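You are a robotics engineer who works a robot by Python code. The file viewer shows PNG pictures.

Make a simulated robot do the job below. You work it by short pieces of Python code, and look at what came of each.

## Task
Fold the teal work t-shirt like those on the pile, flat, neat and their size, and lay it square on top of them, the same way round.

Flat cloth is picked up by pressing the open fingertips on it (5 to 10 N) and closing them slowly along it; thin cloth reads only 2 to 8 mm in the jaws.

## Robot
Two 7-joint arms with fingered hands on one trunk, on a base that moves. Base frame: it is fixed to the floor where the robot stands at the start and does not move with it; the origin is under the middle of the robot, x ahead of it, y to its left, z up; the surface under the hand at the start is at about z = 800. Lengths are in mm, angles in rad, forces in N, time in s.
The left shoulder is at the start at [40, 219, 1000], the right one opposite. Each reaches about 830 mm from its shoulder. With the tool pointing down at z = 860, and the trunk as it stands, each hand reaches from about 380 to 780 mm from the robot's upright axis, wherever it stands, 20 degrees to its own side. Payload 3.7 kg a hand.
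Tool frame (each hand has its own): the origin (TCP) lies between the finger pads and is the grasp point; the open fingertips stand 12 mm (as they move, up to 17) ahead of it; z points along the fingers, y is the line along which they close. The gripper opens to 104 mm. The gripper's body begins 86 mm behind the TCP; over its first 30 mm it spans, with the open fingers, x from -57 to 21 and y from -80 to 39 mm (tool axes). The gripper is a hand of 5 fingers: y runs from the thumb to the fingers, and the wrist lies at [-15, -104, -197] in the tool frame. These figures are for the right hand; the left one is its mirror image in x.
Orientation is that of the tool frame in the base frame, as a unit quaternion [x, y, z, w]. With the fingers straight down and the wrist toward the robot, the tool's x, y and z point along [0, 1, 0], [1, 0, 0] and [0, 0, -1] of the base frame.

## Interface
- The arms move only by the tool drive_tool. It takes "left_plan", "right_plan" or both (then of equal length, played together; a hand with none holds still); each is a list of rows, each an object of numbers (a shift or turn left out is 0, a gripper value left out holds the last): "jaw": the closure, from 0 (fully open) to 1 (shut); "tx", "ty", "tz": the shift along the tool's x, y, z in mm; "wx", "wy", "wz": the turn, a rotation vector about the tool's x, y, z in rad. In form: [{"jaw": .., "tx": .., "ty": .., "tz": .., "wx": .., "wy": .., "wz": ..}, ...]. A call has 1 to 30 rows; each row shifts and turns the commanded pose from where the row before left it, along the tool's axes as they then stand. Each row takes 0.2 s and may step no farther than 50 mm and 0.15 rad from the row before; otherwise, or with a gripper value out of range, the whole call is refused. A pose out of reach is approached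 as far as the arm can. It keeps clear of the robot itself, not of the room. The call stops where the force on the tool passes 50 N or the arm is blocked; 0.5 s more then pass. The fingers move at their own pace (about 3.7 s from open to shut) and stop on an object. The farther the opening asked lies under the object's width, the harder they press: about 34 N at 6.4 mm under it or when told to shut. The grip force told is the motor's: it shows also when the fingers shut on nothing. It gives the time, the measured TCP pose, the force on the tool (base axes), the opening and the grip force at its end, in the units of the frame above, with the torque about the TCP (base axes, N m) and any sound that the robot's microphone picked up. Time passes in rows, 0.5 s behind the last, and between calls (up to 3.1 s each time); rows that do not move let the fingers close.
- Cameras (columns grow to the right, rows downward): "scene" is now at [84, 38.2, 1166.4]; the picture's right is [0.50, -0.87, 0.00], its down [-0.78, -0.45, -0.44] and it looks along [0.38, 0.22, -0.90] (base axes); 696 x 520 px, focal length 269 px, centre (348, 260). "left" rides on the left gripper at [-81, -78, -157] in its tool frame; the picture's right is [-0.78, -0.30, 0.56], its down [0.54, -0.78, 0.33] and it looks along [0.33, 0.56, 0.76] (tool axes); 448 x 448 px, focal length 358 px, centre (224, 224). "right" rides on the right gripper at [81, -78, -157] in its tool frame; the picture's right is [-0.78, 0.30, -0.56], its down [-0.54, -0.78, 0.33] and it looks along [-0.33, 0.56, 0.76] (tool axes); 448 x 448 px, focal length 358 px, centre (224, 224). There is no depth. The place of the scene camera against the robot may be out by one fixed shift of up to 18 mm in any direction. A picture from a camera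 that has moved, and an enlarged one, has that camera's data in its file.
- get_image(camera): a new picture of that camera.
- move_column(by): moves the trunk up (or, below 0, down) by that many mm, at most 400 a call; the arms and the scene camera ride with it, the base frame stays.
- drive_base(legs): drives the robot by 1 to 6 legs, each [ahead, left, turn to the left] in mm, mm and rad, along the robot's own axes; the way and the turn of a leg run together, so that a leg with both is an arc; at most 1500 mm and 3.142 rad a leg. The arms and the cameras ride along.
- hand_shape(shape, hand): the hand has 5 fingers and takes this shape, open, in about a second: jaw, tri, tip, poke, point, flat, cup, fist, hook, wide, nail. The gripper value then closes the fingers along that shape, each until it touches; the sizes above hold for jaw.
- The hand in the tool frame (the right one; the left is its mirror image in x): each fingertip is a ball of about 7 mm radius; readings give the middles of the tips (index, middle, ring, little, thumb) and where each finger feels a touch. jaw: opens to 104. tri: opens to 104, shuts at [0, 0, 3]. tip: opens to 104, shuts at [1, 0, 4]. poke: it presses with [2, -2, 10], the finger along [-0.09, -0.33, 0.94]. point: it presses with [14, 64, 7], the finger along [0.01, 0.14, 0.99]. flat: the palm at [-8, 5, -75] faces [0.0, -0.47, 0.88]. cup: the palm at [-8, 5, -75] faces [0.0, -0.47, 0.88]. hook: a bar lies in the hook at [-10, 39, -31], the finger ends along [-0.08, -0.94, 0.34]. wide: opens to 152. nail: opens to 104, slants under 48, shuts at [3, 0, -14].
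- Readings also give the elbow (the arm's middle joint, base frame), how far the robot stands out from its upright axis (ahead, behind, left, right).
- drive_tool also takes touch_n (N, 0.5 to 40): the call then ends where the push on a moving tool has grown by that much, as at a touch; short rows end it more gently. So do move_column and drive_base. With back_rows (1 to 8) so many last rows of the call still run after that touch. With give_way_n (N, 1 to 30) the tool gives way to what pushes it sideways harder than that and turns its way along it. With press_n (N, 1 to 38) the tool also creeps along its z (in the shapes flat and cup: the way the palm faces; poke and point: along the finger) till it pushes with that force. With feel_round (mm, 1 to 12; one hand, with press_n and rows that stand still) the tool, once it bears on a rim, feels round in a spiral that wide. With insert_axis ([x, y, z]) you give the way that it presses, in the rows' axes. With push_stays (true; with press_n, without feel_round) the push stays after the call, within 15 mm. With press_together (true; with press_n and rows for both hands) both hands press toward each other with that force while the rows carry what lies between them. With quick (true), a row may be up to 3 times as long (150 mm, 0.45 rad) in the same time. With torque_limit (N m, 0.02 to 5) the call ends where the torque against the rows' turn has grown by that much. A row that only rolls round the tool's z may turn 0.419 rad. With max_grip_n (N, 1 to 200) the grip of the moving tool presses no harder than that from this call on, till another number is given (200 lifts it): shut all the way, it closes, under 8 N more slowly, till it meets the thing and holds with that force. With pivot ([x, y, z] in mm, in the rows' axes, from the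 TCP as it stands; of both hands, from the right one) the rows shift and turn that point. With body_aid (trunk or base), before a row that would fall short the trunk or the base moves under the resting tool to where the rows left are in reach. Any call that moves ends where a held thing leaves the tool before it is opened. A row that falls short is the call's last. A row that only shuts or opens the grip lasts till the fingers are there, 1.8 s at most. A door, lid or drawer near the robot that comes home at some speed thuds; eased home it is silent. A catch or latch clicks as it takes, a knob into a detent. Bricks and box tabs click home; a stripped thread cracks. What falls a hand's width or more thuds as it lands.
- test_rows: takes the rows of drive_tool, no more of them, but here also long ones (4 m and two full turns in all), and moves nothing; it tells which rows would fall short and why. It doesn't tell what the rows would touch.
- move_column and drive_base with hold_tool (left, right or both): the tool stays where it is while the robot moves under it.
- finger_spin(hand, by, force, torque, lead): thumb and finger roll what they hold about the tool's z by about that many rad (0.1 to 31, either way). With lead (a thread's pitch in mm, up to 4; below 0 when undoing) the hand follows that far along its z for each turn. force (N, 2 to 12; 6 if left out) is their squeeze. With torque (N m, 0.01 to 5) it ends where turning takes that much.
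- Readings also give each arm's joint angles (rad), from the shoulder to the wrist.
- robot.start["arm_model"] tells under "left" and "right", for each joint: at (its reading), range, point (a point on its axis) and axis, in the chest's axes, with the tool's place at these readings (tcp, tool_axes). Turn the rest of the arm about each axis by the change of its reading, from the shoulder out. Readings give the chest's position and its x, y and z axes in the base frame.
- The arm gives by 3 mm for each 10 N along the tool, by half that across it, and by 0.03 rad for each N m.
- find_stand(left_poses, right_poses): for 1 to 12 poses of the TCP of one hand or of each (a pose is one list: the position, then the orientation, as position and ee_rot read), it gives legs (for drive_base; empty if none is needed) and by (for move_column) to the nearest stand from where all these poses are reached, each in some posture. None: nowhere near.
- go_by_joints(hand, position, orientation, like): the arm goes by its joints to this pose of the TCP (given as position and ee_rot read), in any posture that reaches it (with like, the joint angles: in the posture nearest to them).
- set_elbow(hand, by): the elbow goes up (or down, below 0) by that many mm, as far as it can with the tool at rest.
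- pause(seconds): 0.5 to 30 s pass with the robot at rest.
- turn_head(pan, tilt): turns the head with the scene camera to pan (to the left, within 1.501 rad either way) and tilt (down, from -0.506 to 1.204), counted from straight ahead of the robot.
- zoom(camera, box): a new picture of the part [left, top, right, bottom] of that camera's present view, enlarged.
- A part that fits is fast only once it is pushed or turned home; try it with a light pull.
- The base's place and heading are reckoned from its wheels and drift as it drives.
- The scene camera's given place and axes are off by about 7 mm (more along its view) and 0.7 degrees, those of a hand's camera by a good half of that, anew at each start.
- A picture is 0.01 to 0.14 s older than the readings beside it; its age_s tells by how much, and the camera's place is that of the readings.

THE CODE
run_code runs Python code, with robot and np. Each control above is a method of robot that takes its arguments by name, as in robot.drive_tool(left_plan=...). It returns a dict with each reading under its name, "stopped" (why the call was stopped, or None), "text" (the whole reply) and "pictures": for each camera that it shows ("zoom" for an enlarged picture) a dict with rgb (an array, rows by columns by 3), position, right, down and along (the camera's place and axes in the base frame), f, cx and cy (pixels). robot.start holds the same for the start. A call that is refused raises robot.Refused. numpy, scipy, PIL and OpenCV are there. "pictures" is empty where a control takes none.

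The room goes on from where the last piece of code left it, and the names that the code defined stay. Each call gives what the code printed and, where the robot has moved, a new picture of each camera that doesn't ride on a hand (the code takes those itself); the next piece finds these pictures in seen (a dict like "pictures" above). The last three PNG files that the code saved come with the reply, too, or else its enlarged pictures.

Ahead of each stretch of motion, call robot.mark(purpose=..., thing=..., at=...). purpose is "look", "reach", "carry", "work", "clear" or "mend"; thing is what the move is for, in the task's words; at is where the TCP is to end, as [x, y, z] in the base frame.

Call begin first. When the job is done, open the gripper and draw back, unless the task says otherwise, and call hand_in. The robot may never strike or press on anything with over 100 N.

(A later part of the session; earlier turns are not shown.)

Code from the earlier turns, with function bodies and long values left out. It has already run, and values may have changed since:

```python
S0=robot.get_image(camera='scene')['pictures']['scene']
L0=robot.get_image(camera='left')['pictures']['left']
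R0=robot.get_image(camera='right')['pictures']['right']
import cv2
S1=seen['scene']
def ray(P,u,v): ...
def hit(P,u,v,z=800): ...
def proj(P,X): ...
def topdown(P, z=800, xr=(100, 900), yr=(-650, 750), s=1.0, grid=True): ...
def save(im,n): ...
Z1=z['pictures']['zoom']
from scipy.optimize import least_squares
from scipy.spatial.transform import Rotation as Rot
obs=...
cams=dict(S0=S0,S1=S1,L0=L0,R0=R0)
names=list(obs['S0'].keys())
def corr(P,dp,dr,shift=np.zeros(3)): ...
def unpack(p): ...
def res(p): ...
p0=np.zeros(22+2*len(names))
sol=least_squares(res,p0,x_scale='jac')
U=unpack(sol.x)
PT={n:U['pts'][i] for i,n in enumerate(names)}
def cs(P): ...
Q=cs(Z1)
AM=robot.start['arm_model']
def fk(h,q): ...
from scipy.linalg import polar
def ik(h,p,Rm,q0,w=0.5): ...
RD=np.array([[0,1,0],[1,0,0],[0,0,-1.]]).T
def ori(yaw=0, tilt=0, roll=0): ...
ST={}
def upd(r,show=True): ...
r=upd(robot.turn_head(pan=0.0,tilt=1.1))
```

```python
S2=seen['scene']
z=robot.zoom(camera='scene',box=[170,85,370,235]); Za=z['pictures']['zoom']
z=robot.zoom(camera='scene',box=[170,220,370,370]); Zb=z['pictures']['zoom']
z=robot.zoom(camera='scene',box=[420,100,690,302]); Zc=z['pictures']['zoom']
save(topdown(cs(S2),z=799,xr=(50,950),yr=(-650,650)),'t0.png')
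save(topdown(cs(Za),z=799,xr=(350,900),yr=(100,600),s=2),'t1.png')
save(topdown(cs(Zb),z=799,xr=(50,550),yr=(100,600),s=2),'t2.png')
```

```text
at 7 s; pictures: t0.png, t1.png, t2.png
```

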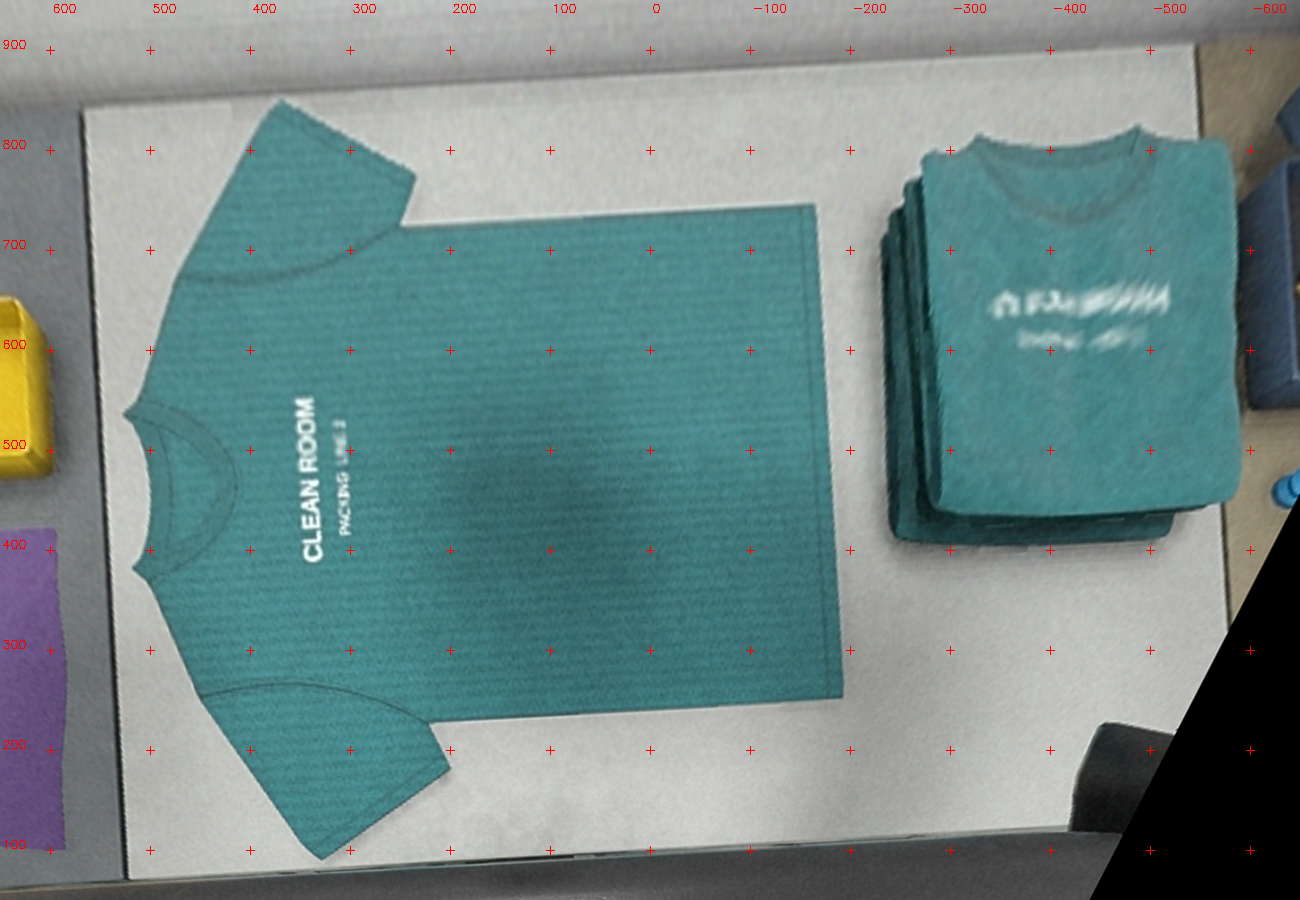

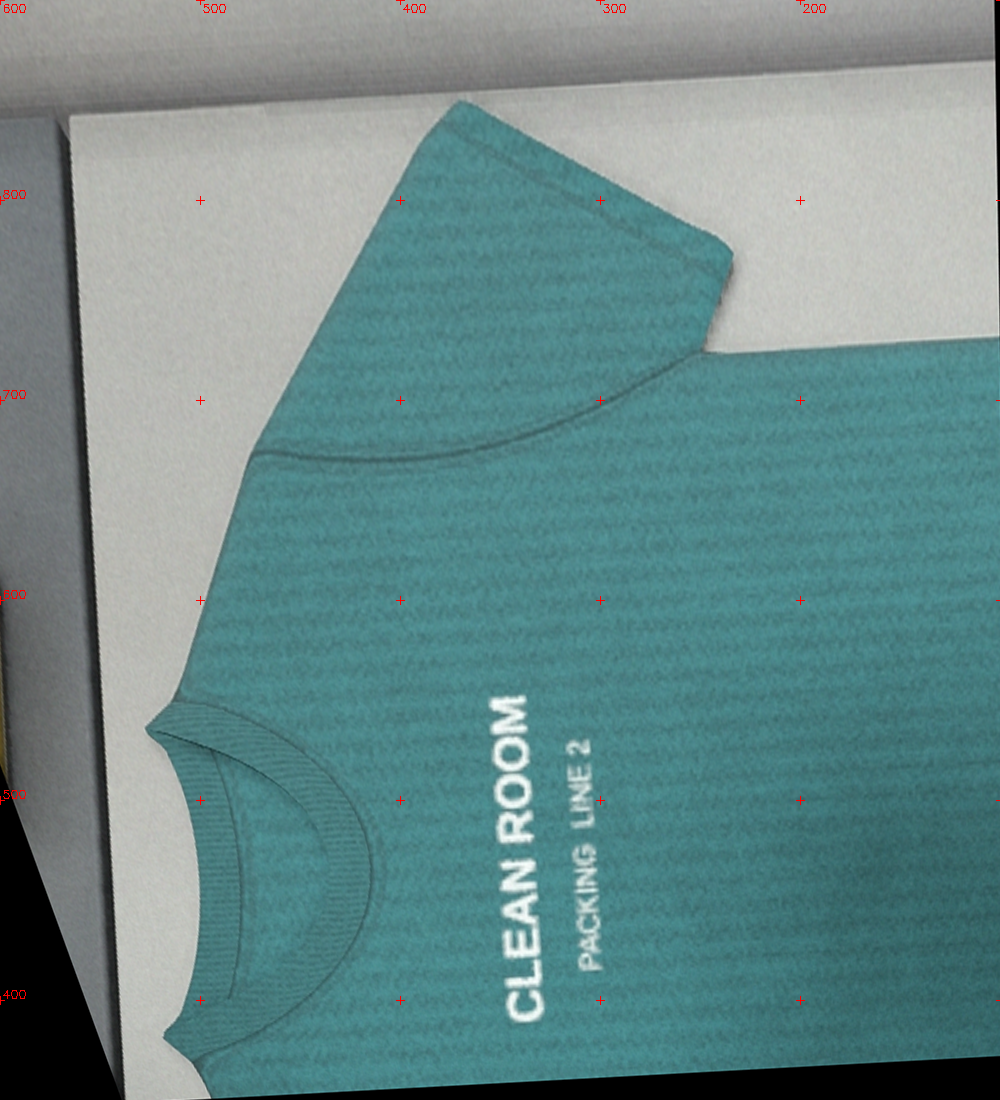

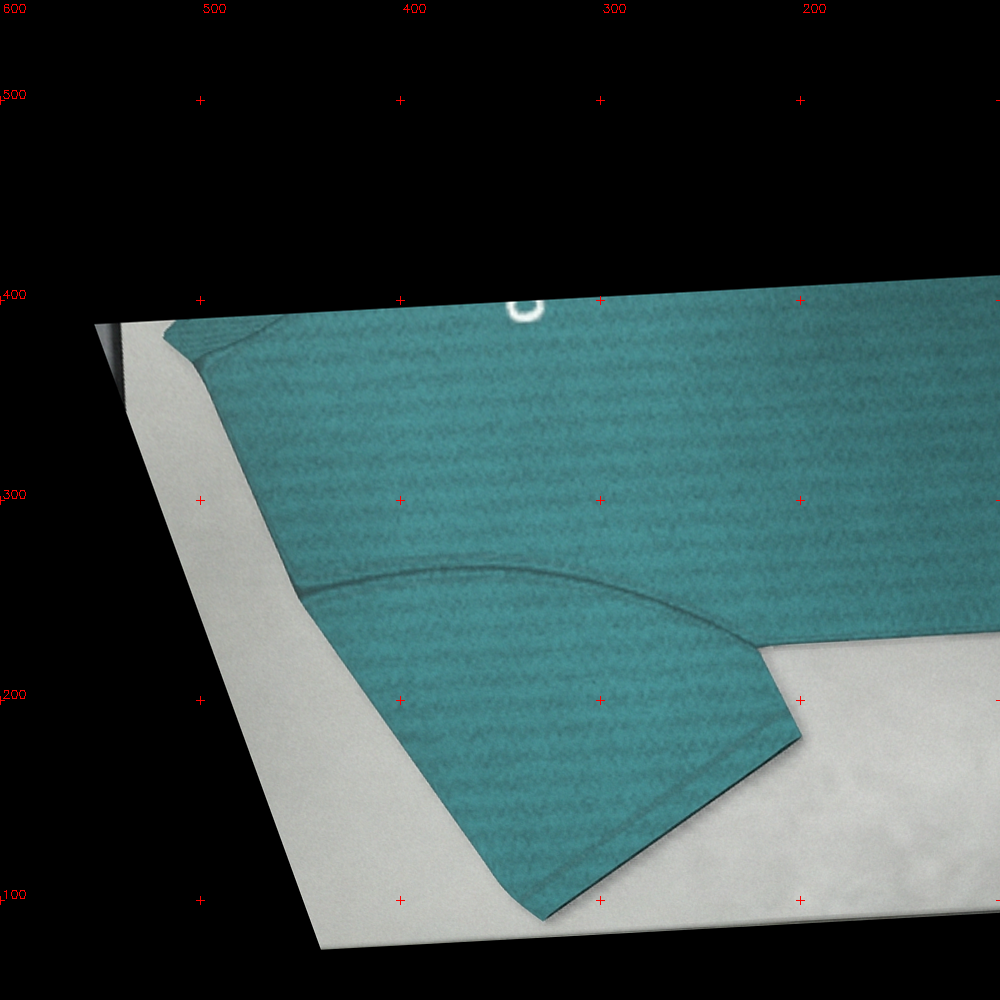

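```python
from scipy.spatial.transform import Slerp
TH=np.radians(3.35); H0=np.array([499.8,-178.4]); EA=np.array([np.cos(TH),np.sin(TH)]); EL=np.array([-np.sin(TH),np.cos(TH)])
def W(a,l,z): return np.r_[H0+a*EA+l*EL,z]
def AL(p): d=np.asarray(p)[:2]-H0; return np.array([d@EA,d@EL])
def cur(h): return np.array(ST[h+'_position'],float),Rot.from_quat(ST[h+'_ee_rot']).as_matrix()
def rows_from(h,poses,start=None):
    p,R=start if start is not None else cur(h); out=[]
    for P,Rn,j in poses:
        t=R.T@(np.asarray(P)-p); w=Rot.from_matrix(R.T@Rn).as_rotvec()
        d=dict(tx=float(t[0]),ty=float(t[1]),tz=float(t[2]),wx=float(w[0]),wy=float(w[1]),wz=float(w[2]))
        if j is not None: d['jaw']=float(j)
        out.append(d); p,R=np.asarray(P,float),Rn
    return out
def ease(n,k=0.25):
    t=(np.arange(n)+0.5)/n; v=np.minimum(1,np.minimum(t,1-t)/k+0.15); s=np.cumsum(v); return s/s[-1]
def line(p0,R0_,p1,R1,n,j=None,via=None,e=True):
    sl=Slerp([0,1],Rot.from_matrix([R0_,R1])); out=[]
    for s in (ease(n) if e else np.arange(1,n+1)/n):
        s=min(s,1.0)
        P=p0+(p1-p0)*s if via is None else (1-s)**2*p0+2*s*(1-s)*np.asarray(via)+s*s*p1
        out.append((P,sl(s).as_matrix(),j))
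    return out
def sview(P,z=800,ar=(-450,450),lr=(-420,780),s=1.0):
    # top-down in shirt frame: up=+a, left=+l
    Wd=int((lr[1]-lr[0])*s);Hh=int((ar[1]-ar[0])*s)
    A,L=np.meshgrid(ar[1]-np.arange(Hh)/s,lr[1]-np.arange(Wd)/s,indexing='ij')
    pts=np.concatenate([H0+A[...,None]*EA+L[...,None]*EL,np.full(A.shape+(1,),z)],-1)
    u,v=proj(P,pts); d=(pts-P['position'])@P['along']; u=np.where(d>1,u,-10)
    im=cv2.remap(P['rgb'],(u-0.5).astype(np.float32),(v-0.5).astype(np.float32),cv2.INTER_CUBIC).copy()
    st=100 if s<1.5 else 50
    for a in range(int(np.ceil(ar[0]/st))*st,int(ar[1])+1,st):
        r_=int((ar[1]-a)*s); cv2.putText(im,str(a),(2,r_-2),0,0.4,(255,0,0),1)
        for l in range(int(np.ceil(lr[0]/st))*st,int(lr[1])+1,st):
            c=int((lr[1]-l)*s); cv2.drawMarker(im,(c,r_),(255,0,0),cv2.MARKER_CROSS,9,1); cv2.putText(im,str(l),(c+2,12),0,0.4,(255,0,0),1)
    return im
def hands(n='h.png',k=1.6):
    global HL,HR
    HL=robot.get_image(camera='left')['pictures']['left']; HR=robot.get_image(camera='right')['pictures']['right']
    im=np.hstack([HL['rgb'],HR['rgb']]); save(cv2.resize(im,None,fx=k,fy=k,interpolation=cv2.INTER_CUBIC),n)
R0d=ori(TH)
LL,LR=643,25
lp=rows_from('left',line(*cur('left'),W(-140,LL,835),R0d,15,0.55,via=W(-140,LL,1000)))
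rp=rows_from('right',line(*cur('right'),W(-140,LR,835),R0d,15,0.55,via=W(-130,LR+20,1000)))
print(max(np.linalg.norm([r['tx'],r['ty'],r['tz']]) for r in lp+rp))
t=robot.test_rows(left_plan=lp,right_plan=rp); print(t['text'])
```

```text
49.83519448313812
every row is in reach
left fingertips at the last pose, as now bent (base frame): [[380.0, 452.0, 834.0], [380.0, 469.0, 833.0], [380.0, 486.0, 837.0], [376.0, 501.0, 856.0], [263.0, 451.0, 835.0]]
right fingertips at the last pose, as now bent (base frame): [[416.0, -153.0, 833.0], [418.0, -170.0, 832.0], [419.0, -187.0, 836.0], [417.0, -202.0, 855.0], [299.0, -166.0, 834.0]]
at 7 s; pictures: scene
```

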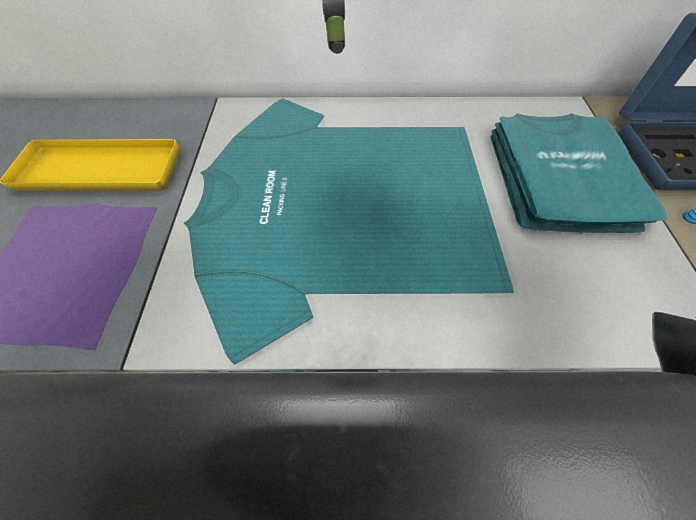

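```python
robot.mark(purpose='reach',thing='teal t-shirt, near fold line at shoulder and hem',at=W(-140,LL,812).tolist())
lp=rows_from('left',line(*cur('left'),W(-140,LL,835),R0d,17,0.53,via=W(-140,LL,1000)))
rp=rows_from('right',line(*cur('right'),W(-140,LR,835),R0d,17,0.53,via=W(-130,LR+20,1000)))
r=upd(robot.drive_tool(left_plan=lp,right_plan=rp))
print(r['left_fingertips'],r['right_fingertips'],r['left_elbow'],r['right_elbow'],list(r['pictures']))
hands()
save(np.hstack([sview(HL,z=800,ar=(-260,40),lr=(500,760),s=2),sview(HR,z=800,ar=(-260,40),lr=(-100,160),s=2)]),'t0.png')
```

```text
t 11.5 stopped None base [-40.5, 124.0, 0.058] chest z 1129.6
  left [321.3, 454.4, 836.7] yaw/roll/tilt [0.059 0.001 0.001] F [-0.2, -0.2, 0.0] w 48.2 g 0.0 q [-0.801, 1.859, 0.293, 2.339, 0.578, -0.819, 1.45]
  right [358.4, -162.2, 835.7] yaw/roll/tilt [0.061 0.003 0.   ] F [0.0, -0.1, 0.1] w 48.6 g 0.0 q [1.351, 1.478, -1.745, 2.334, -2.473, 0.96, -1.976]
  extra {"left joints allow a turn about the tool's z of": [6.283, -1.745], "right joints allow a turn about the tool's z of": [5.585, -0.524]}
[[-6.3, 31.2, 3.2], [11.1, 31.9, 3.1], [26.5, 32.3, -0.7], [42.8, 33.9, -12.0], [0.6, -32.0, 2.4]] [[5.9, 31.7, 3.8], [-10.6, 32.5, 3.3], [-27.4, 32.2, 0.3], [-42.8, 33.9, -11.7], [0.1, -31.9, 3.8]] [48.1, 653.1, 1183.0] [76.9, -402.1, 1115.9] []
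at 12 s; pictures: scene, h.png, t0.png
```

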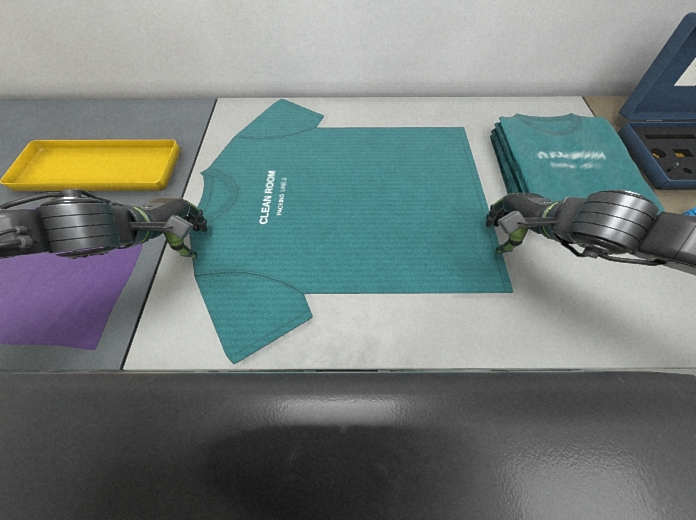

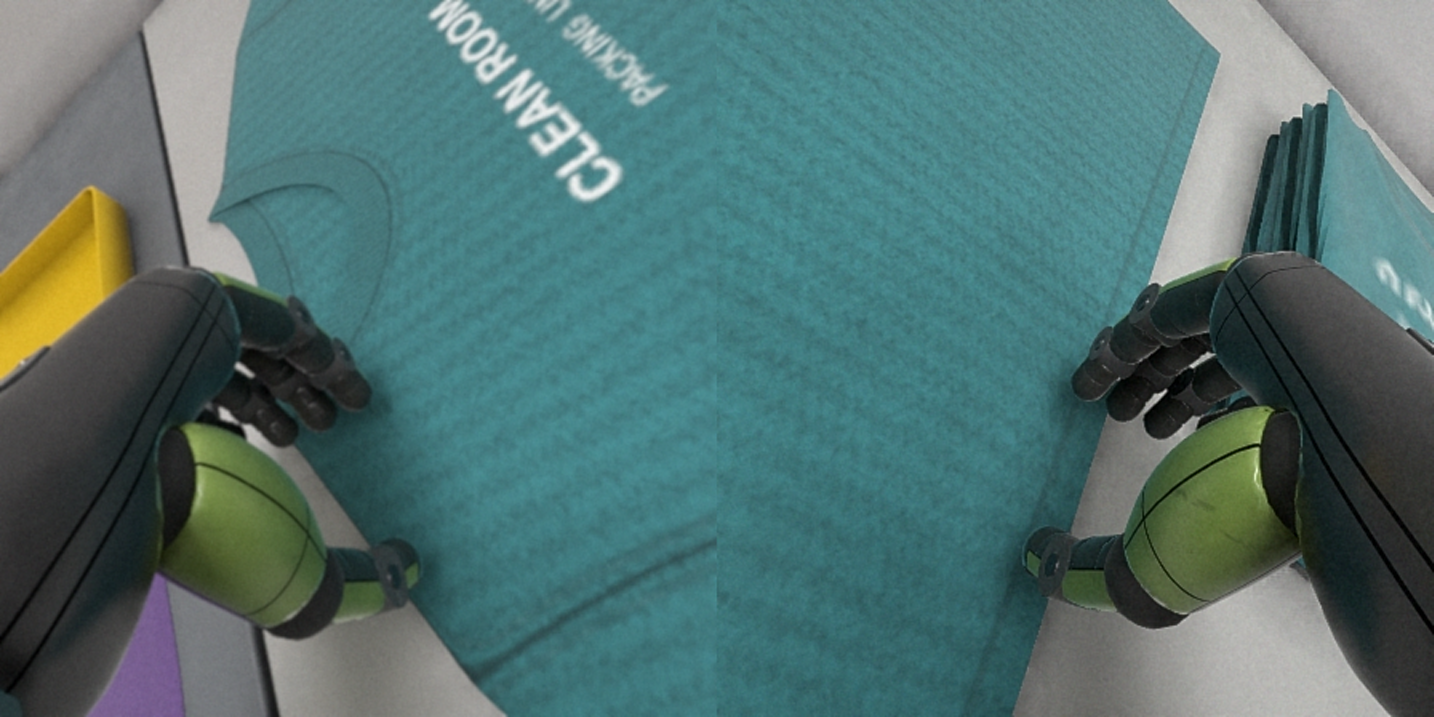

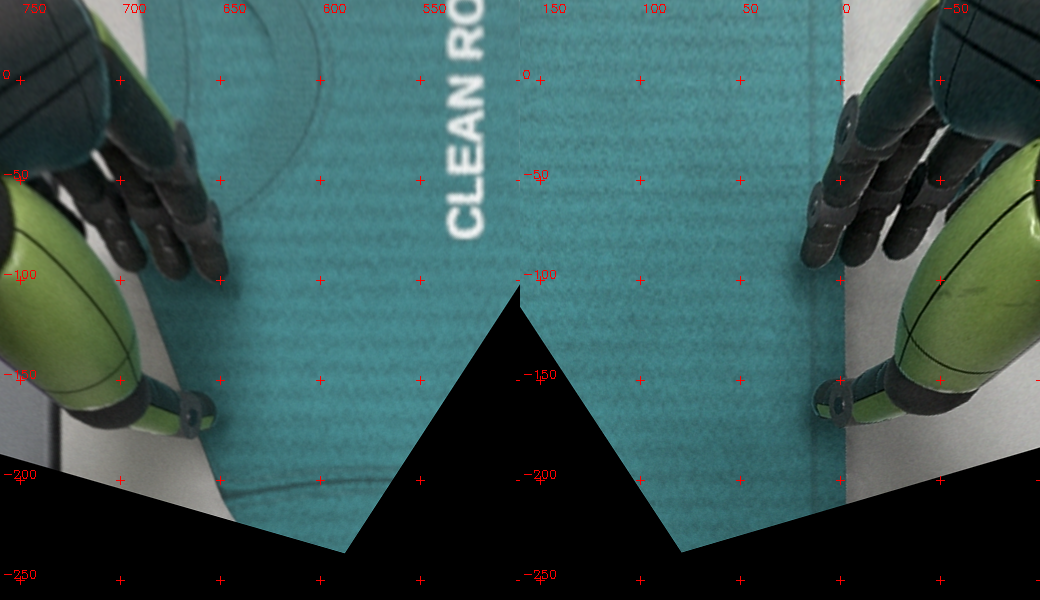

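```python
lp=rows_from('left',line(*cur('left'),W(-140,646,804),R0d,8,e=False))
rp=rows_from('right',line(*cur('right'),W(-140,24,804),R0d,8,e=False))
r=upd(robot.drive_tool(left_plan=lp,right_plan=rp,touch_n=2.5))
print(r['text'])
```

```text
t 13.4 stopped stopped in row 7 (left hand): the force on the tool changed by as much as was asked; the commanded pose now lies on the row's line, as far along as the tool got base [-40.5, 124.0, 0.058] chest z 1129.6
  left [321.6, 456.8, 815.7] yaw/roll/tilt [0.059 0.003 0.003] F [0.0, 0.1, 1.3] w 48.6 g 0.1 q [-0.92, 1.873, 0.332, 2.306, 0.476, -0.794, 1.525]
  right [358.2, -163.0, 813.7] yaw/roll/tilt [ 0.061  0.001 -0.001] F [0.0, 0.0, -0.5] w 48.6 g 0.0 q [1.295, 1.456, -1.768, 2.302, -2.557, 0.92, -1.925]
  extra {"left joints allow a turn about the tool's z of": [2.967, -1.745], "right joints allow a turn about the tool's z of": [5.411, -0.524], 'stopped in row 7 (left hand)': "the force on the tool changed by as much as was asked; the commanded pose now lies on the row's line, as far along as the tool got"}
time: 13.4
left_position: [321.6, 456.8, 815.7]
left_ee_rot: [0.686, 0.728, 0.002, 0.0]
left_wrist_force: [0.0, 0.1, 1.3]
left_torque: [0.01, -0.06, 0.0]
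left_grip_width: 48.6
left_gripper_force: 0.1
left_shape: jaw
left_fingertips: [[-6.3, 31.2, 3.2], [11.3, 31.7, 3.2], [26.5, 32.3, -0.7], [42.8, 33.9, -12.0], [0.6, -32.0, 2.4]]
left_joint angles: [-0.92, 1.873, 0.332, 2.306, 0.476, -0.794, 1.525]
left_elbow: [58.0, 650.9, 1176.0]
right_position: [358.2, -163.0, 813.7]
right_ee_rot: [0.685, 0.728, 0.0, -0.001]
right_wrist_force: [0.0, 0.0, -0.5]
right_torque: [0.0, -0.03, 0.0]
right_grip_width: 48.6
right_gripper_force: 0.0
right_shape: jaw
right_fingertips: [[5.9, 31.7, 3.8], [-10.6, 32.5, 3.3], [-27.4, 32.2, 0.3], [-42.8, 33.9, -11.7], [0.1, -31.9, 3.8]]
right_joint angles: [1.295, 1.456, -1.768, 2.302, -2.557, 0.92, -1.925]
right_elbow: [82.8, -401.1, 1111.1]
left joints allow a turn about the tool's z of: [2.967, -1.745]
right joints allow a turn about the tool's z of: [5.411, -0.524]
trunk travel left (down, up): [-367.0, 104.0]
robot x, y, heading: [-40.5, 124.0, 0.058]
stands out: [450.0, 360.0, 600.0, 600.0]
chest position: [-41.5, 124.3, 1129.6]
chest axes: [[0.9981, 0.061, -0.0005], [-0.061, 0.9981, 0.0001], [0.0005, -0.0001, 1.0]]
head pan, tilt: [-0.002, 1.1]
stopped in row 7 (left hand): the force on the tool changed by as much as was asked; the commanded pose now lies on the row's line, as far along as the tool got
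at 13 s; pictures: scene
```

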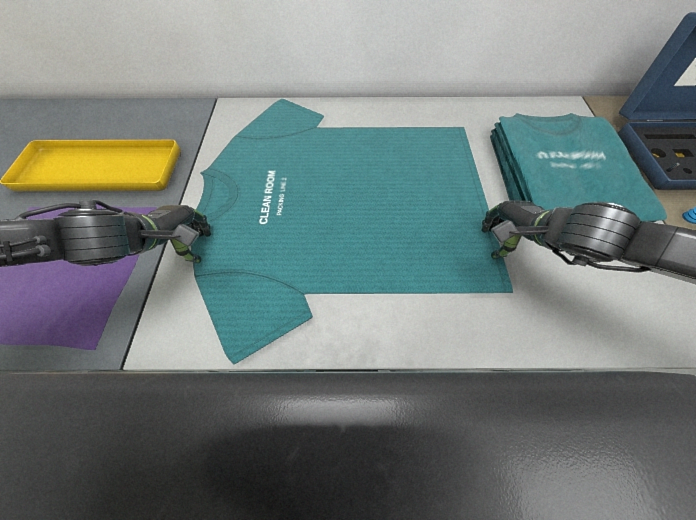

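```python
robot.mark(purpose='work',thing='teal t-shirt, pinch the near fold line',at=W(-117,LL,812).tolist())
rows=[{'tz':0.0} for _ in range(5)]
r=upd(robot.drive_tool(left_plan=rows,right_plan=rows,press_n=7))
print(r['left_fingertips'],r['right_fingertips'],r['left_torque'],r['right_torque'])
if min(r['left_wrist_force'][2],r['right_wrist_force'][2])>3:
    js=np.linspace(0.53,1.0,10)[1:]
    rows=[{'jaw':float(j),'ty':2.4} for j in js]+[{'jaw':1.0}]*3
    r=upd(robot.drive_tool(left_plan=rows,right_plan=rows,press_n=7))
    print(r['left_fingertips'],r['right_fingertips'])
hands()
```

```text
t 14.9 stopped None base [-40.5, 124.0, 0.058] chest z 1129.7
  left [322.3, 456.8, 814.8] yaw/roll/tilt [0.058 0.003 0.009] F [-0.9, 0.5, 7.6] w 48.5 g 0.1 q [-0.934, 1.878, 0.339, 2.3, 0.461, -0.791, 1.536]
  right [359.1, -161.9, 810.7] yaw/roll/tilt [0.054 0.003 0.003] F [0.9, -0.9, 7.6] w 48.2 g 0.1 q [1.283, 1.445, -1.77, 2.295, -2.581, 0.922, -1.901]
  extra {'left_mean force': [-0.49, 0.21, 5.59], 'right_mean force': [0.33, -0.52, 5.59], "left joints allow a turn about the tool's z of": [2.793, -1.745], "right joints allow a turn about the tool's z of": [5.411, -0.524]}
[[-6.3, 31.2, 3.2], [11.3, 31.7, 3.2], [26.5, 32.3, -0.7], [42.8, 33.9, -12.0], [0.6, -32.0, 2.4]] [[5.9, 31.7, 3.8], [-10.7, 31.8, 3.8], [-27.4, 32.2, 0.3], [-42.8, 33.9, -11.7], [0.1, -31.9, 3.8]] [0.06, -0.19, 0.03] [0.02, 0.15, 0.06]
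t 18.0 stopped None base [-40.4, 124.0, 0.058] chest z 1129.7
  left [343.2, 457.0, 815.1] yaw/roll/tilt [ 0.057 -0.002  0.004] F [-0.8, -1.4, 6.6] w 5.8 g 34.7 q [-0.97, 1.953, 0.38, 2.232, 0.503, -0.744, 1.559]
  right [380.0, -161.1, 810.4] yaw/roll/tilt [0.054 0.003 0.009] F [-0.3, -1.1, 9.1] w 3.8 g 33.9 q [1.292, 1.396, -1.751, 2.231, -2.545, 0.911, -1.925]
  extra {'left_mean force': [-1.03, 0.24, 7.4], 'right_mean force': [-0.76, -0.39, 8.07], "left joints allow a turn about the tool's z of": [2.443, -1.571], "right joints allow a turn about the tool's z of": [5.585, -0.524]}
[[-5.4, 11.9, 4.0], [11.4, 6.6, 1.8], [27.5, 4.4, 1.2], [42.8, 7.3, -11.7], [-2.9, 0.2, -1.4]] [[7.8, 12.7, 5.2], [-9.3, 6.7, 2.8], [-27.0, 3.8, 1.4], [-42.6, 6.1, -11.4], [2.9, -0.4, -1.0]]
at 18 s; pictures: scene, h.png
```

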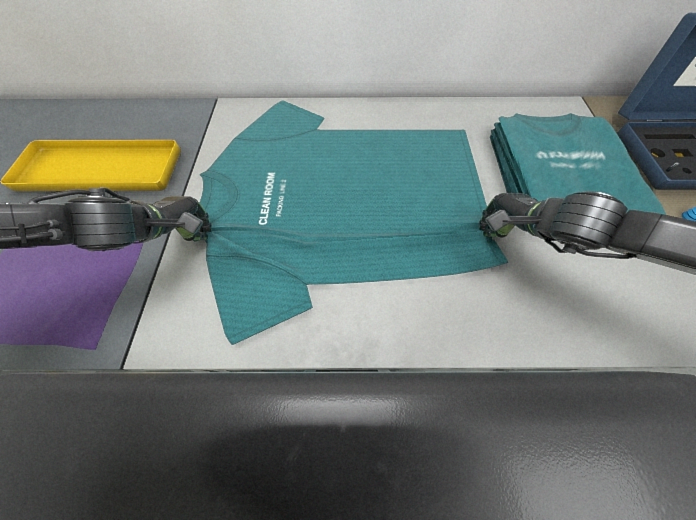

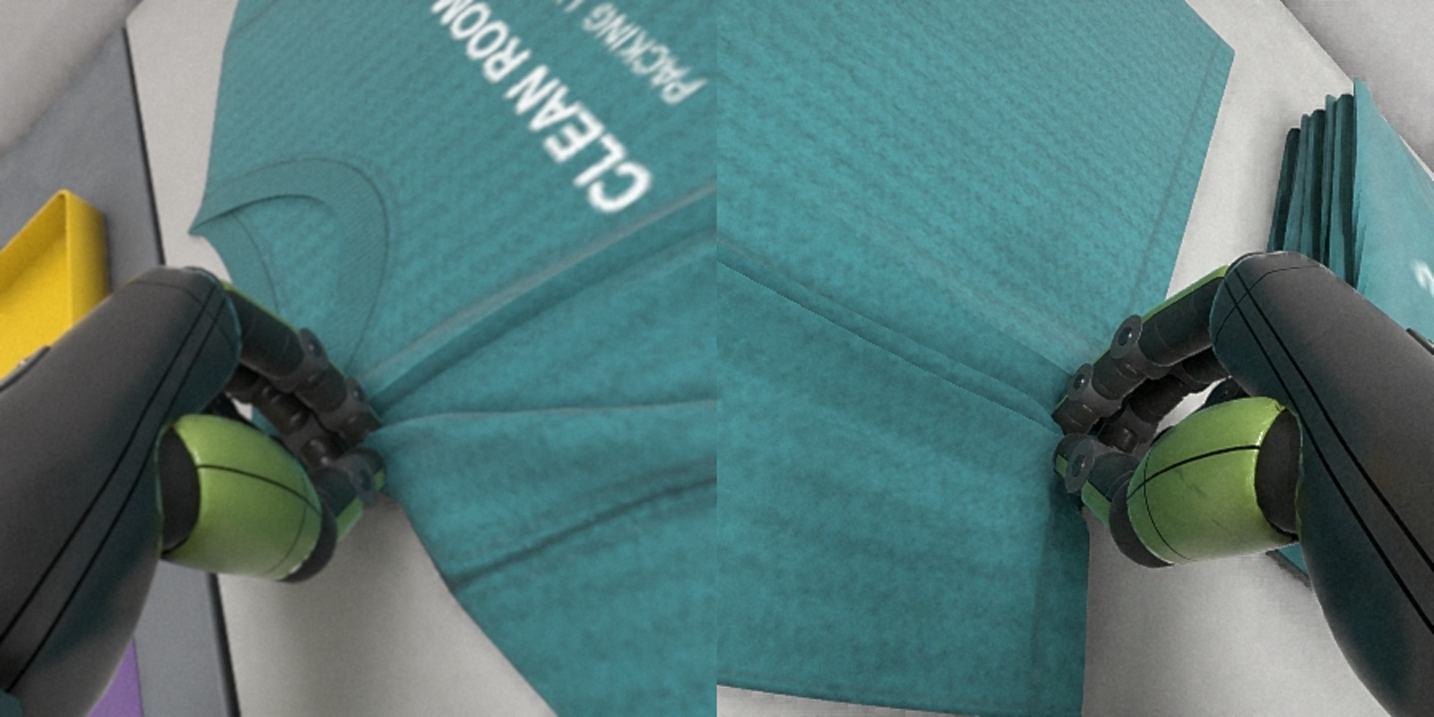

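```python
S3=seen['scene']
a=robot.zoom(camera='left',box=[170,210,300,340])['pictures']['zoom']['rgb']; b=robot.zoom(camera='right',box=[150,210,280,340])['pictures']['zoom']['rgb']
save(np.hstack([a,b]),'h.png')
save(sview(cs(S3)),'t0.png')
z=robot.zoom(camera='scene',box=[430,190,540,290])['pictures']['zoom']; save(z['rgb'],'z.png')
```

```text
at 18 s; pictures: h.png, t0.png, z.png
```

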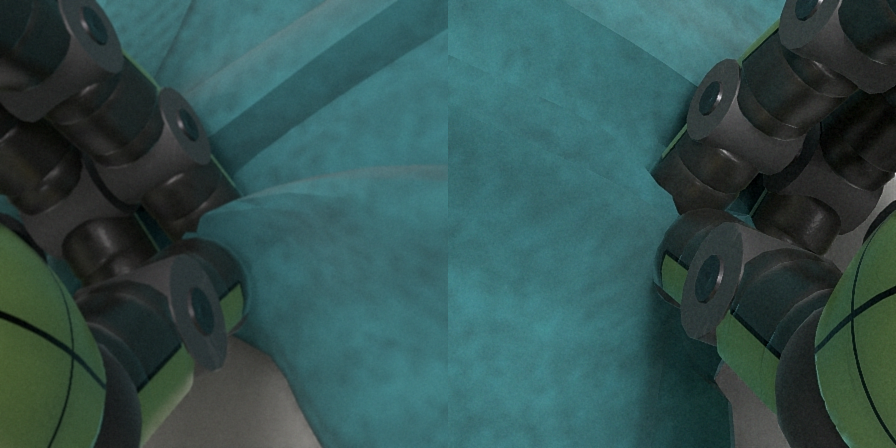

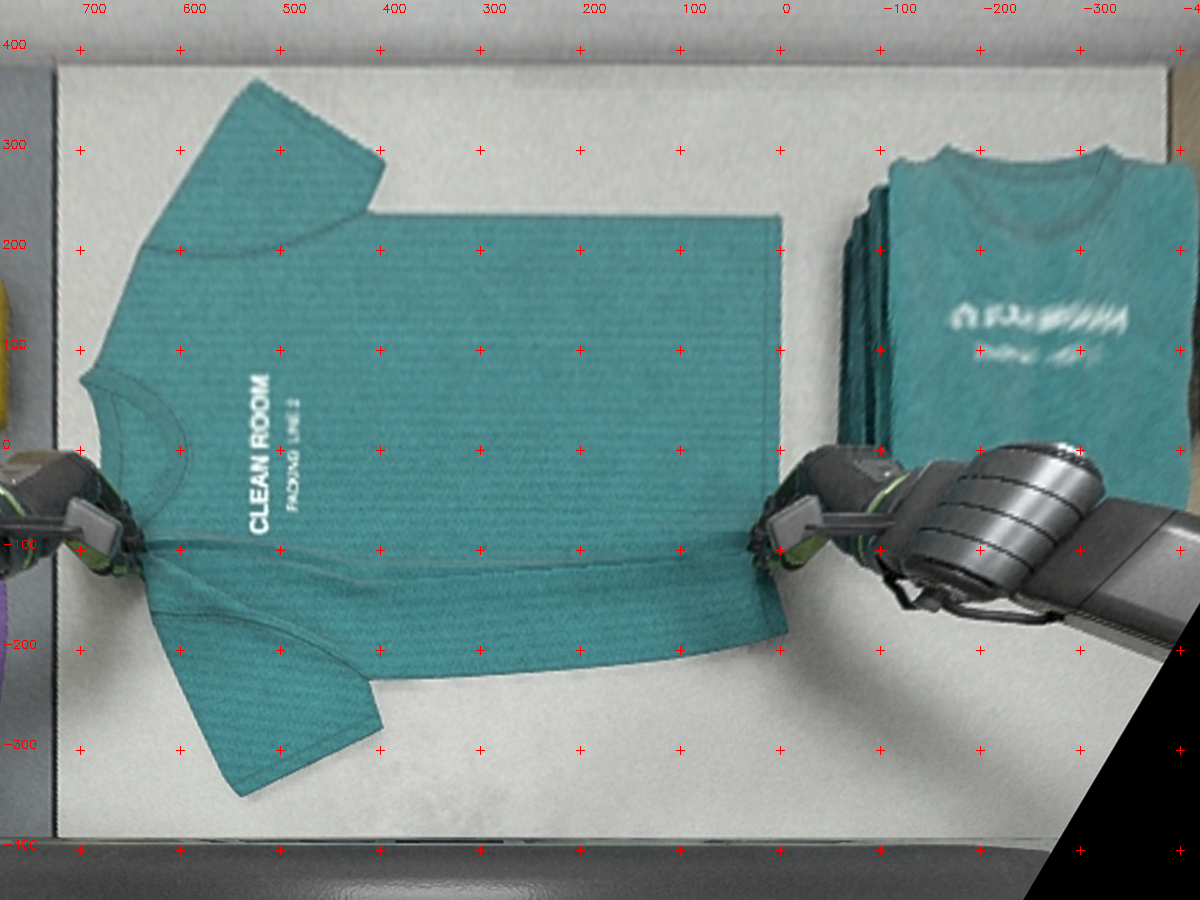

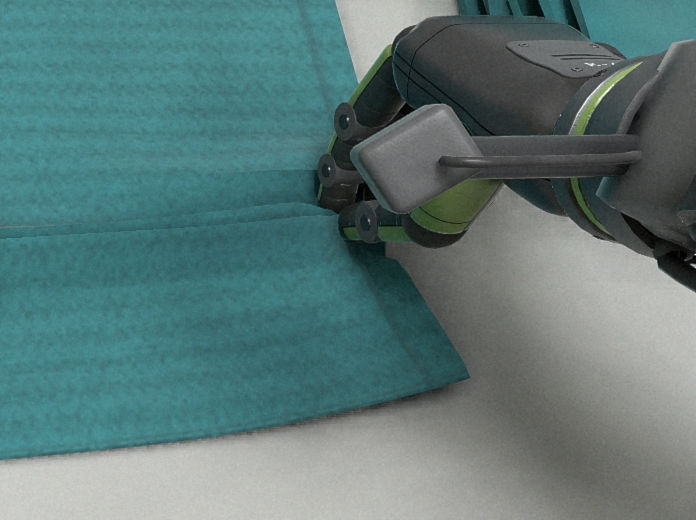

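```python
ZL,ZR=816.5,812.5
def both(seq,ll,lr,n=None,**kw):
    # seq: list of (a,h,tilt,jaw)
    lp=rows_from('left',[(W(a+DA[0],ll,ZL+h),ori(TH,t),j) for a,h,t,j in seq])
    rp=rows_from('right',[(W(a+DA[1],lr,ZR+h),ori(TH,t),j) for a,h,t,j in seq])
    if kw.pop('test',False): return robot.test_rows(left_plan=lp,right_plan=rp)
    return upd(robot.drive_tool(left_plan=lp,right_plan=rp,**kw))
DA=[0,0]
print(AL(cur('left')[0]),AL(cur('right')[0]))
robot.mark(purpose='work',thing='teal t-shirt, lift the near fold line so the side hangs',at=W(130,644,1075).tolist())
hs=[4,11,21,34,50,68,86,104,118,128]
r=both([(-119+0.9*max(h-8,0),h,0,None) for h in hs],644,23)
hands()
z=robot.zoom(camera='scene',box=[110,80,590,380])['pictures']['zoom']; save(z['rgb'],'z.png')
```

```text
[-119.203  643.465] [-118.584   24.271]
t 20.9 stopped None base [-40.5, 124.0, 0.058] chest z 1129.7
  left [452.3, 464.6, 940.1] yaw/roll/tilt [ 0.057  0.    -0.003] F [0.0, -0.6, -0.3] w 0.2 g 34.6 q [-0.677, 2.29, 0.368, 1.92, 1.321, -0.565, 1.096]
  right [488.6, -155.4, 935.0] yaw/roll/tilt [ 0.064 -0.007 -0.01 ] F [-0.5, 0.5, -0.3] w 1.8 g 33.9 q [1.559, 1.189, -1.541, 1.92, -2.026, 1.133, -2.316]
  extra {"left joints allow a turn about the tool's z of": [0.175, -1.571], "right joints allow a turn about the tool's z of": [5.585, -0.349]}
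at 21 s; pictures: scene, h.png, z.png
```

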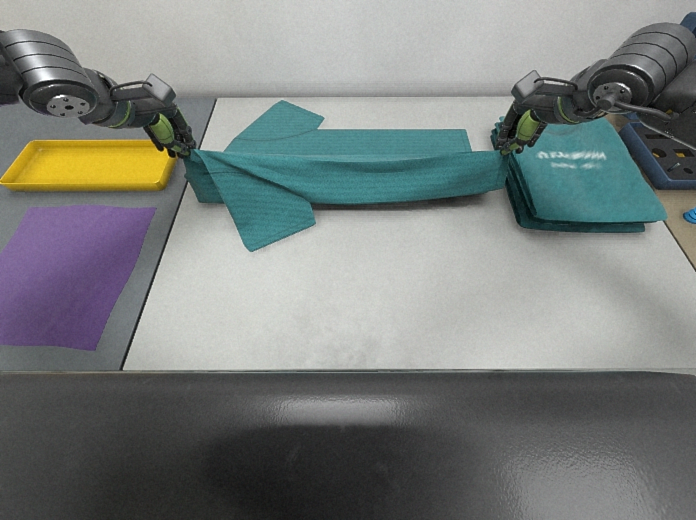

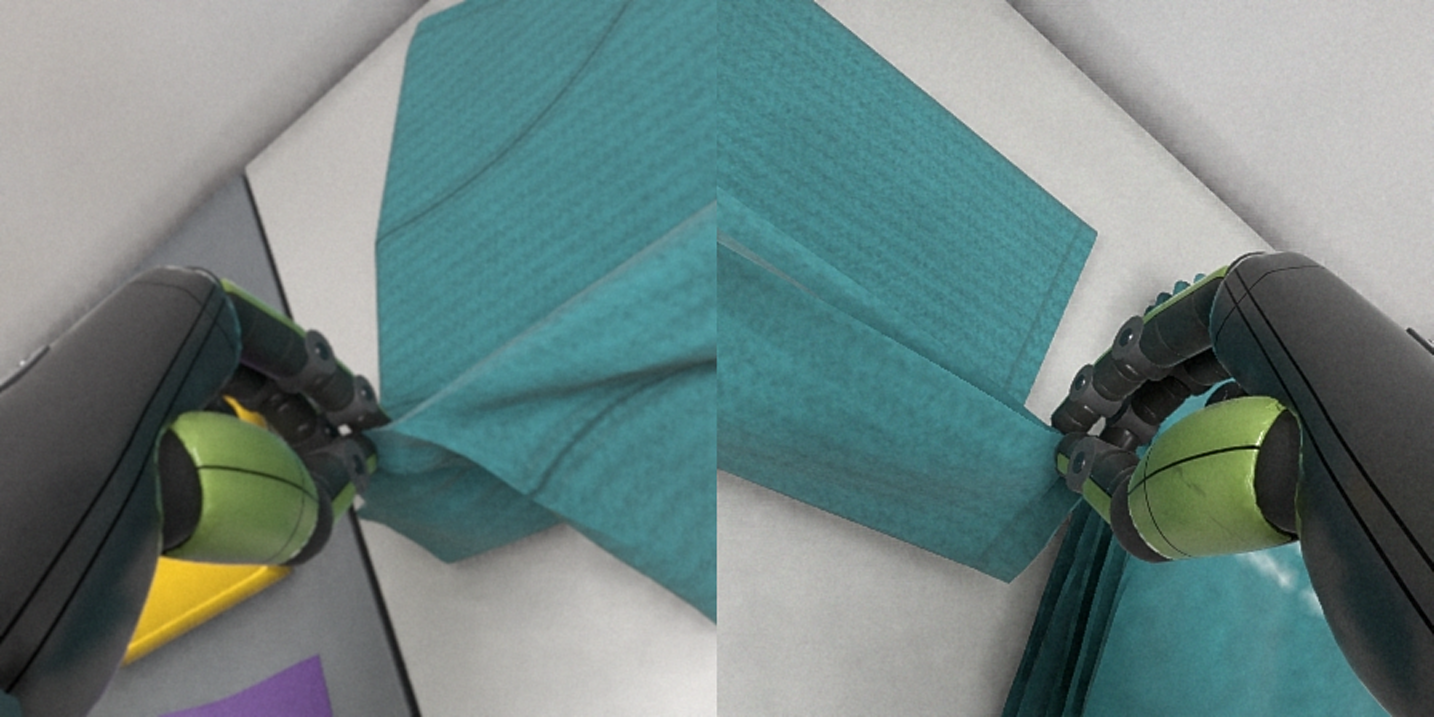

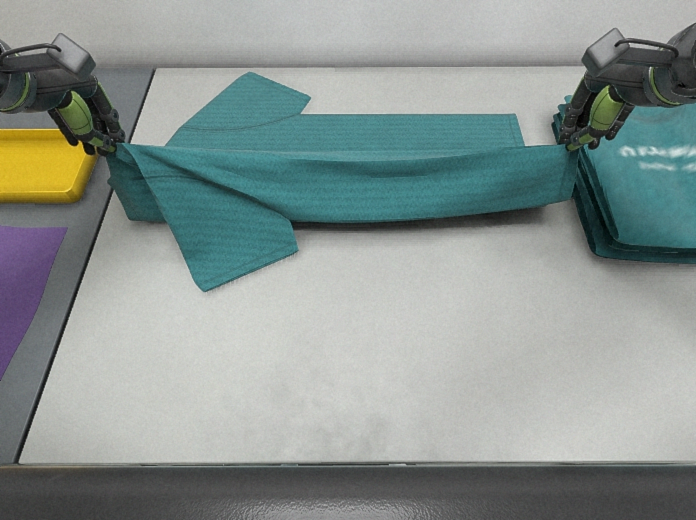

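```python
hs=[134,146,162,180,198,216,232,245,254,258]
seq=[(-119+0.9*(h-8)+ (h-128)*0.1,h,0,None) for h in hs]
print(seq[-1])
t=both(seq,647,21,test=True); print(t['text'])
if 'every row is in reach' in t['text']:
    r=both(seq,647,21)
    hands()
    z=robot.zoom(camera='scene',box=[110,0,590,300])['pictures']['zoom']; save(z['rgb'],'z.png')
```

```text
(119.0, 258, 0, None)
every row is in reach
left fingertips at the last pose, as now bent (base frame): [[594.0, 468.0, 1069.0], [580.0, 485.0, 1073.0], [581.0, 502.0, 1074.0], [582.0, 517.0, 1086.0], [587.0, 474.0, 1076.0]]
right fingertips at the last pose, as now bent (base frame): [[629.0, -144.0, 1066.0], [624.0, -162.0, 1068.0], [621.0, -178.0, 1070.0], [623.0, -194.0, 1083.0], [617.0, -149.0, 1072.0]]
t 24.2 stopped None base [-40.5, 124.0, 0.058] chest z 1131.1
  left [580.7, 474.4, 1072.8] yaw/roll/tilt [ 0.058 -0.001 -0.004] F [-0.3, -0.7, -0.6] w 0.2 g 33.8 q [-0.862, 2.512, 0.721, 1.199, 2.0, -0.852, 0.38]
  right [616.9, -151.4, 1070.5] yaw/roll/tilt [ 0.052 -0.     0.003] F [-0.5, 0.3, -0.6] w 1.8 g 34.0 q [1.775, 0.796, -1.449, 1.225, -1.806, 1.281, -2.69]
  extra {"left joints allow a turn about the tool's z of": [0.873, -0.698], "right joints allow a turn about the tool's z of": [1.571, -0.175]}
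at 25 s; pictures: scene, h.png, z.png
```

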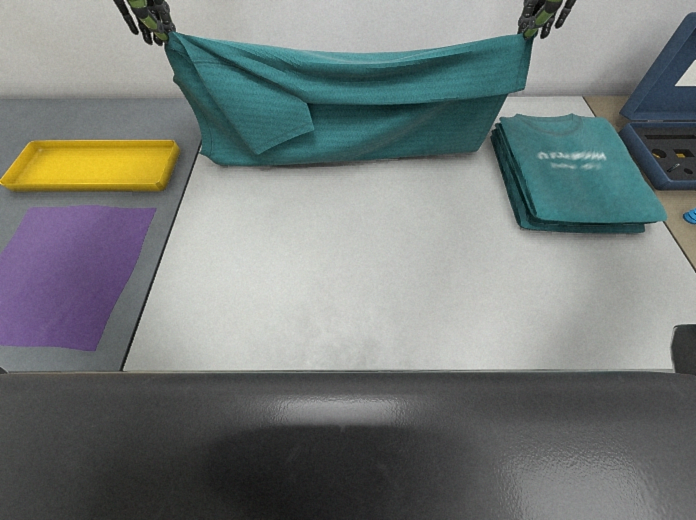

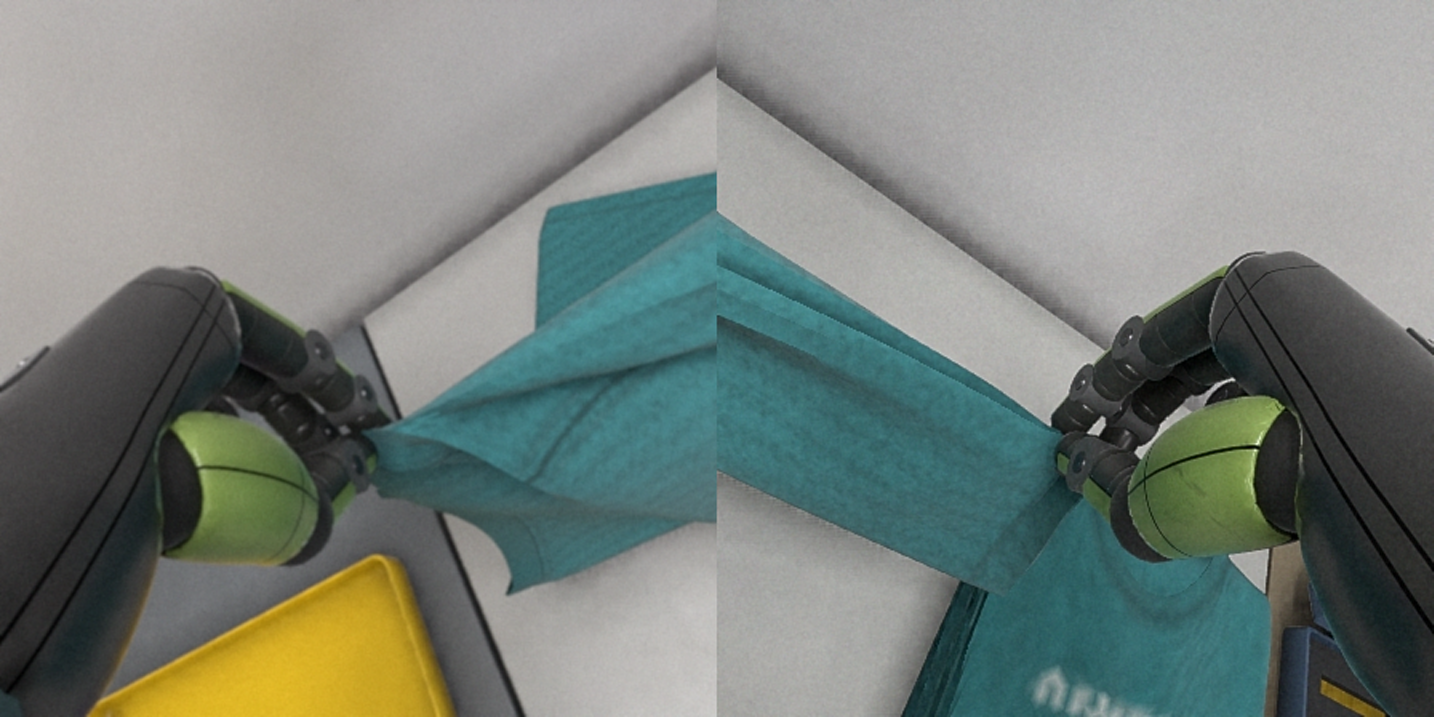

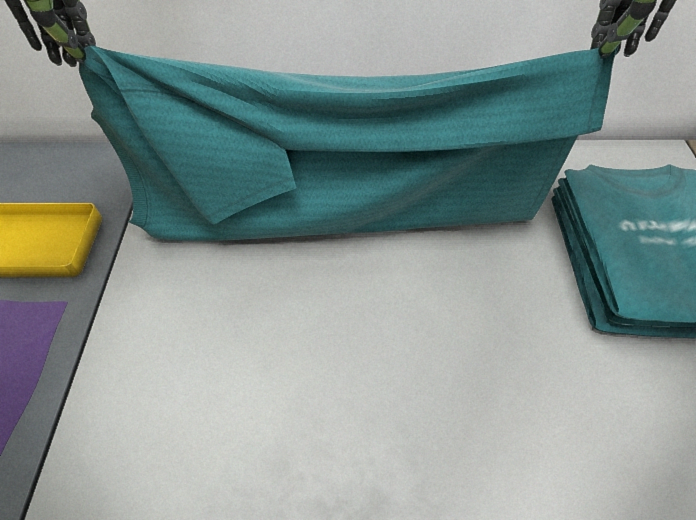

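```python
def hita(P,u,v,a):
    d=ray(P,u,v); t=(a-(P['position'][:2]-H0)@EA)/(d[:2]@EA); X=P['position']+t*d; return np.r_[AL(X),X[2]].round()
def hitz(P,u,v,z): X=hit(P,u,v,z); return np.r_[AL(X),z].round()
Q=cs(seen['scene'])
print('base',[hitz(Q,*p,808) for p in [(220,166),(350,160),(476,152)]])
print('tip',hita(Q,258,154,110),'mid top',hita(Q,350,52,119),'flap edge',hita(Q,400,104,115),hita(Q,525,90,115),hita(Q,310,103,115))
lp=rows_from('left',[(W(119,647+d,ZL+258),R0d,None) for d in (2,4,5,5,5)])
rp=rows_from('right',[(W(119,21-d,ZR+258),R0d,None) for d in (2,4,5,5,5)])
r=upd(robot.drive_tool(left_plan=lp,right_plan=rp))
hands()
z=robot.zoom(camera='scene',box=[110,0,590,300])['pictures']['zoom']; save(z['rgb'],'z.png')
```

```text
base [array([ 93., 651., 808.]), array([112., 322., 808.]), array([139.,  -6., 808.])]
tip [110. 551. 830.] mid top [ 119.  323. 1047.] flap edge [115. 219. 953.] [115. -26. 981.] [115. 406. 956.]
t 26.7 stopped None base [-40.5, 124.0, 0.058] chest z 1131.1
  left [580.9, 479.3, 1075.3] yaw/roll/tilt [ 0.064 -0.     0.003] F [0.0, -0.8, -0.6] w 0.2 g 34.0 q [-0.859, 2.506, 0.717, 1.197, 1.997, -0.85, 0.38]
  right [617.5, -155.5, 1071.1] yaw/roll/tilt [ 0.061 -0.     0.003] F [-0.2, 0.6, -0.4] w 1.8 g 34.4 q [1.775, 0.798, -1.445, 1.211, -1.796, 1.279, -2.714]
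  extra {'left_mean force': [-0.07, -0.68, -0.63], 'right_mean force': [-0.3, 0.55, -0.19], "left joints allow a turn about the tool's z of": [0.873, -0.698], "right joints allow a turn about the tool's z of": [1.571, -0.175]}
at 27 s; pictures: scene, h.png, z.png
```

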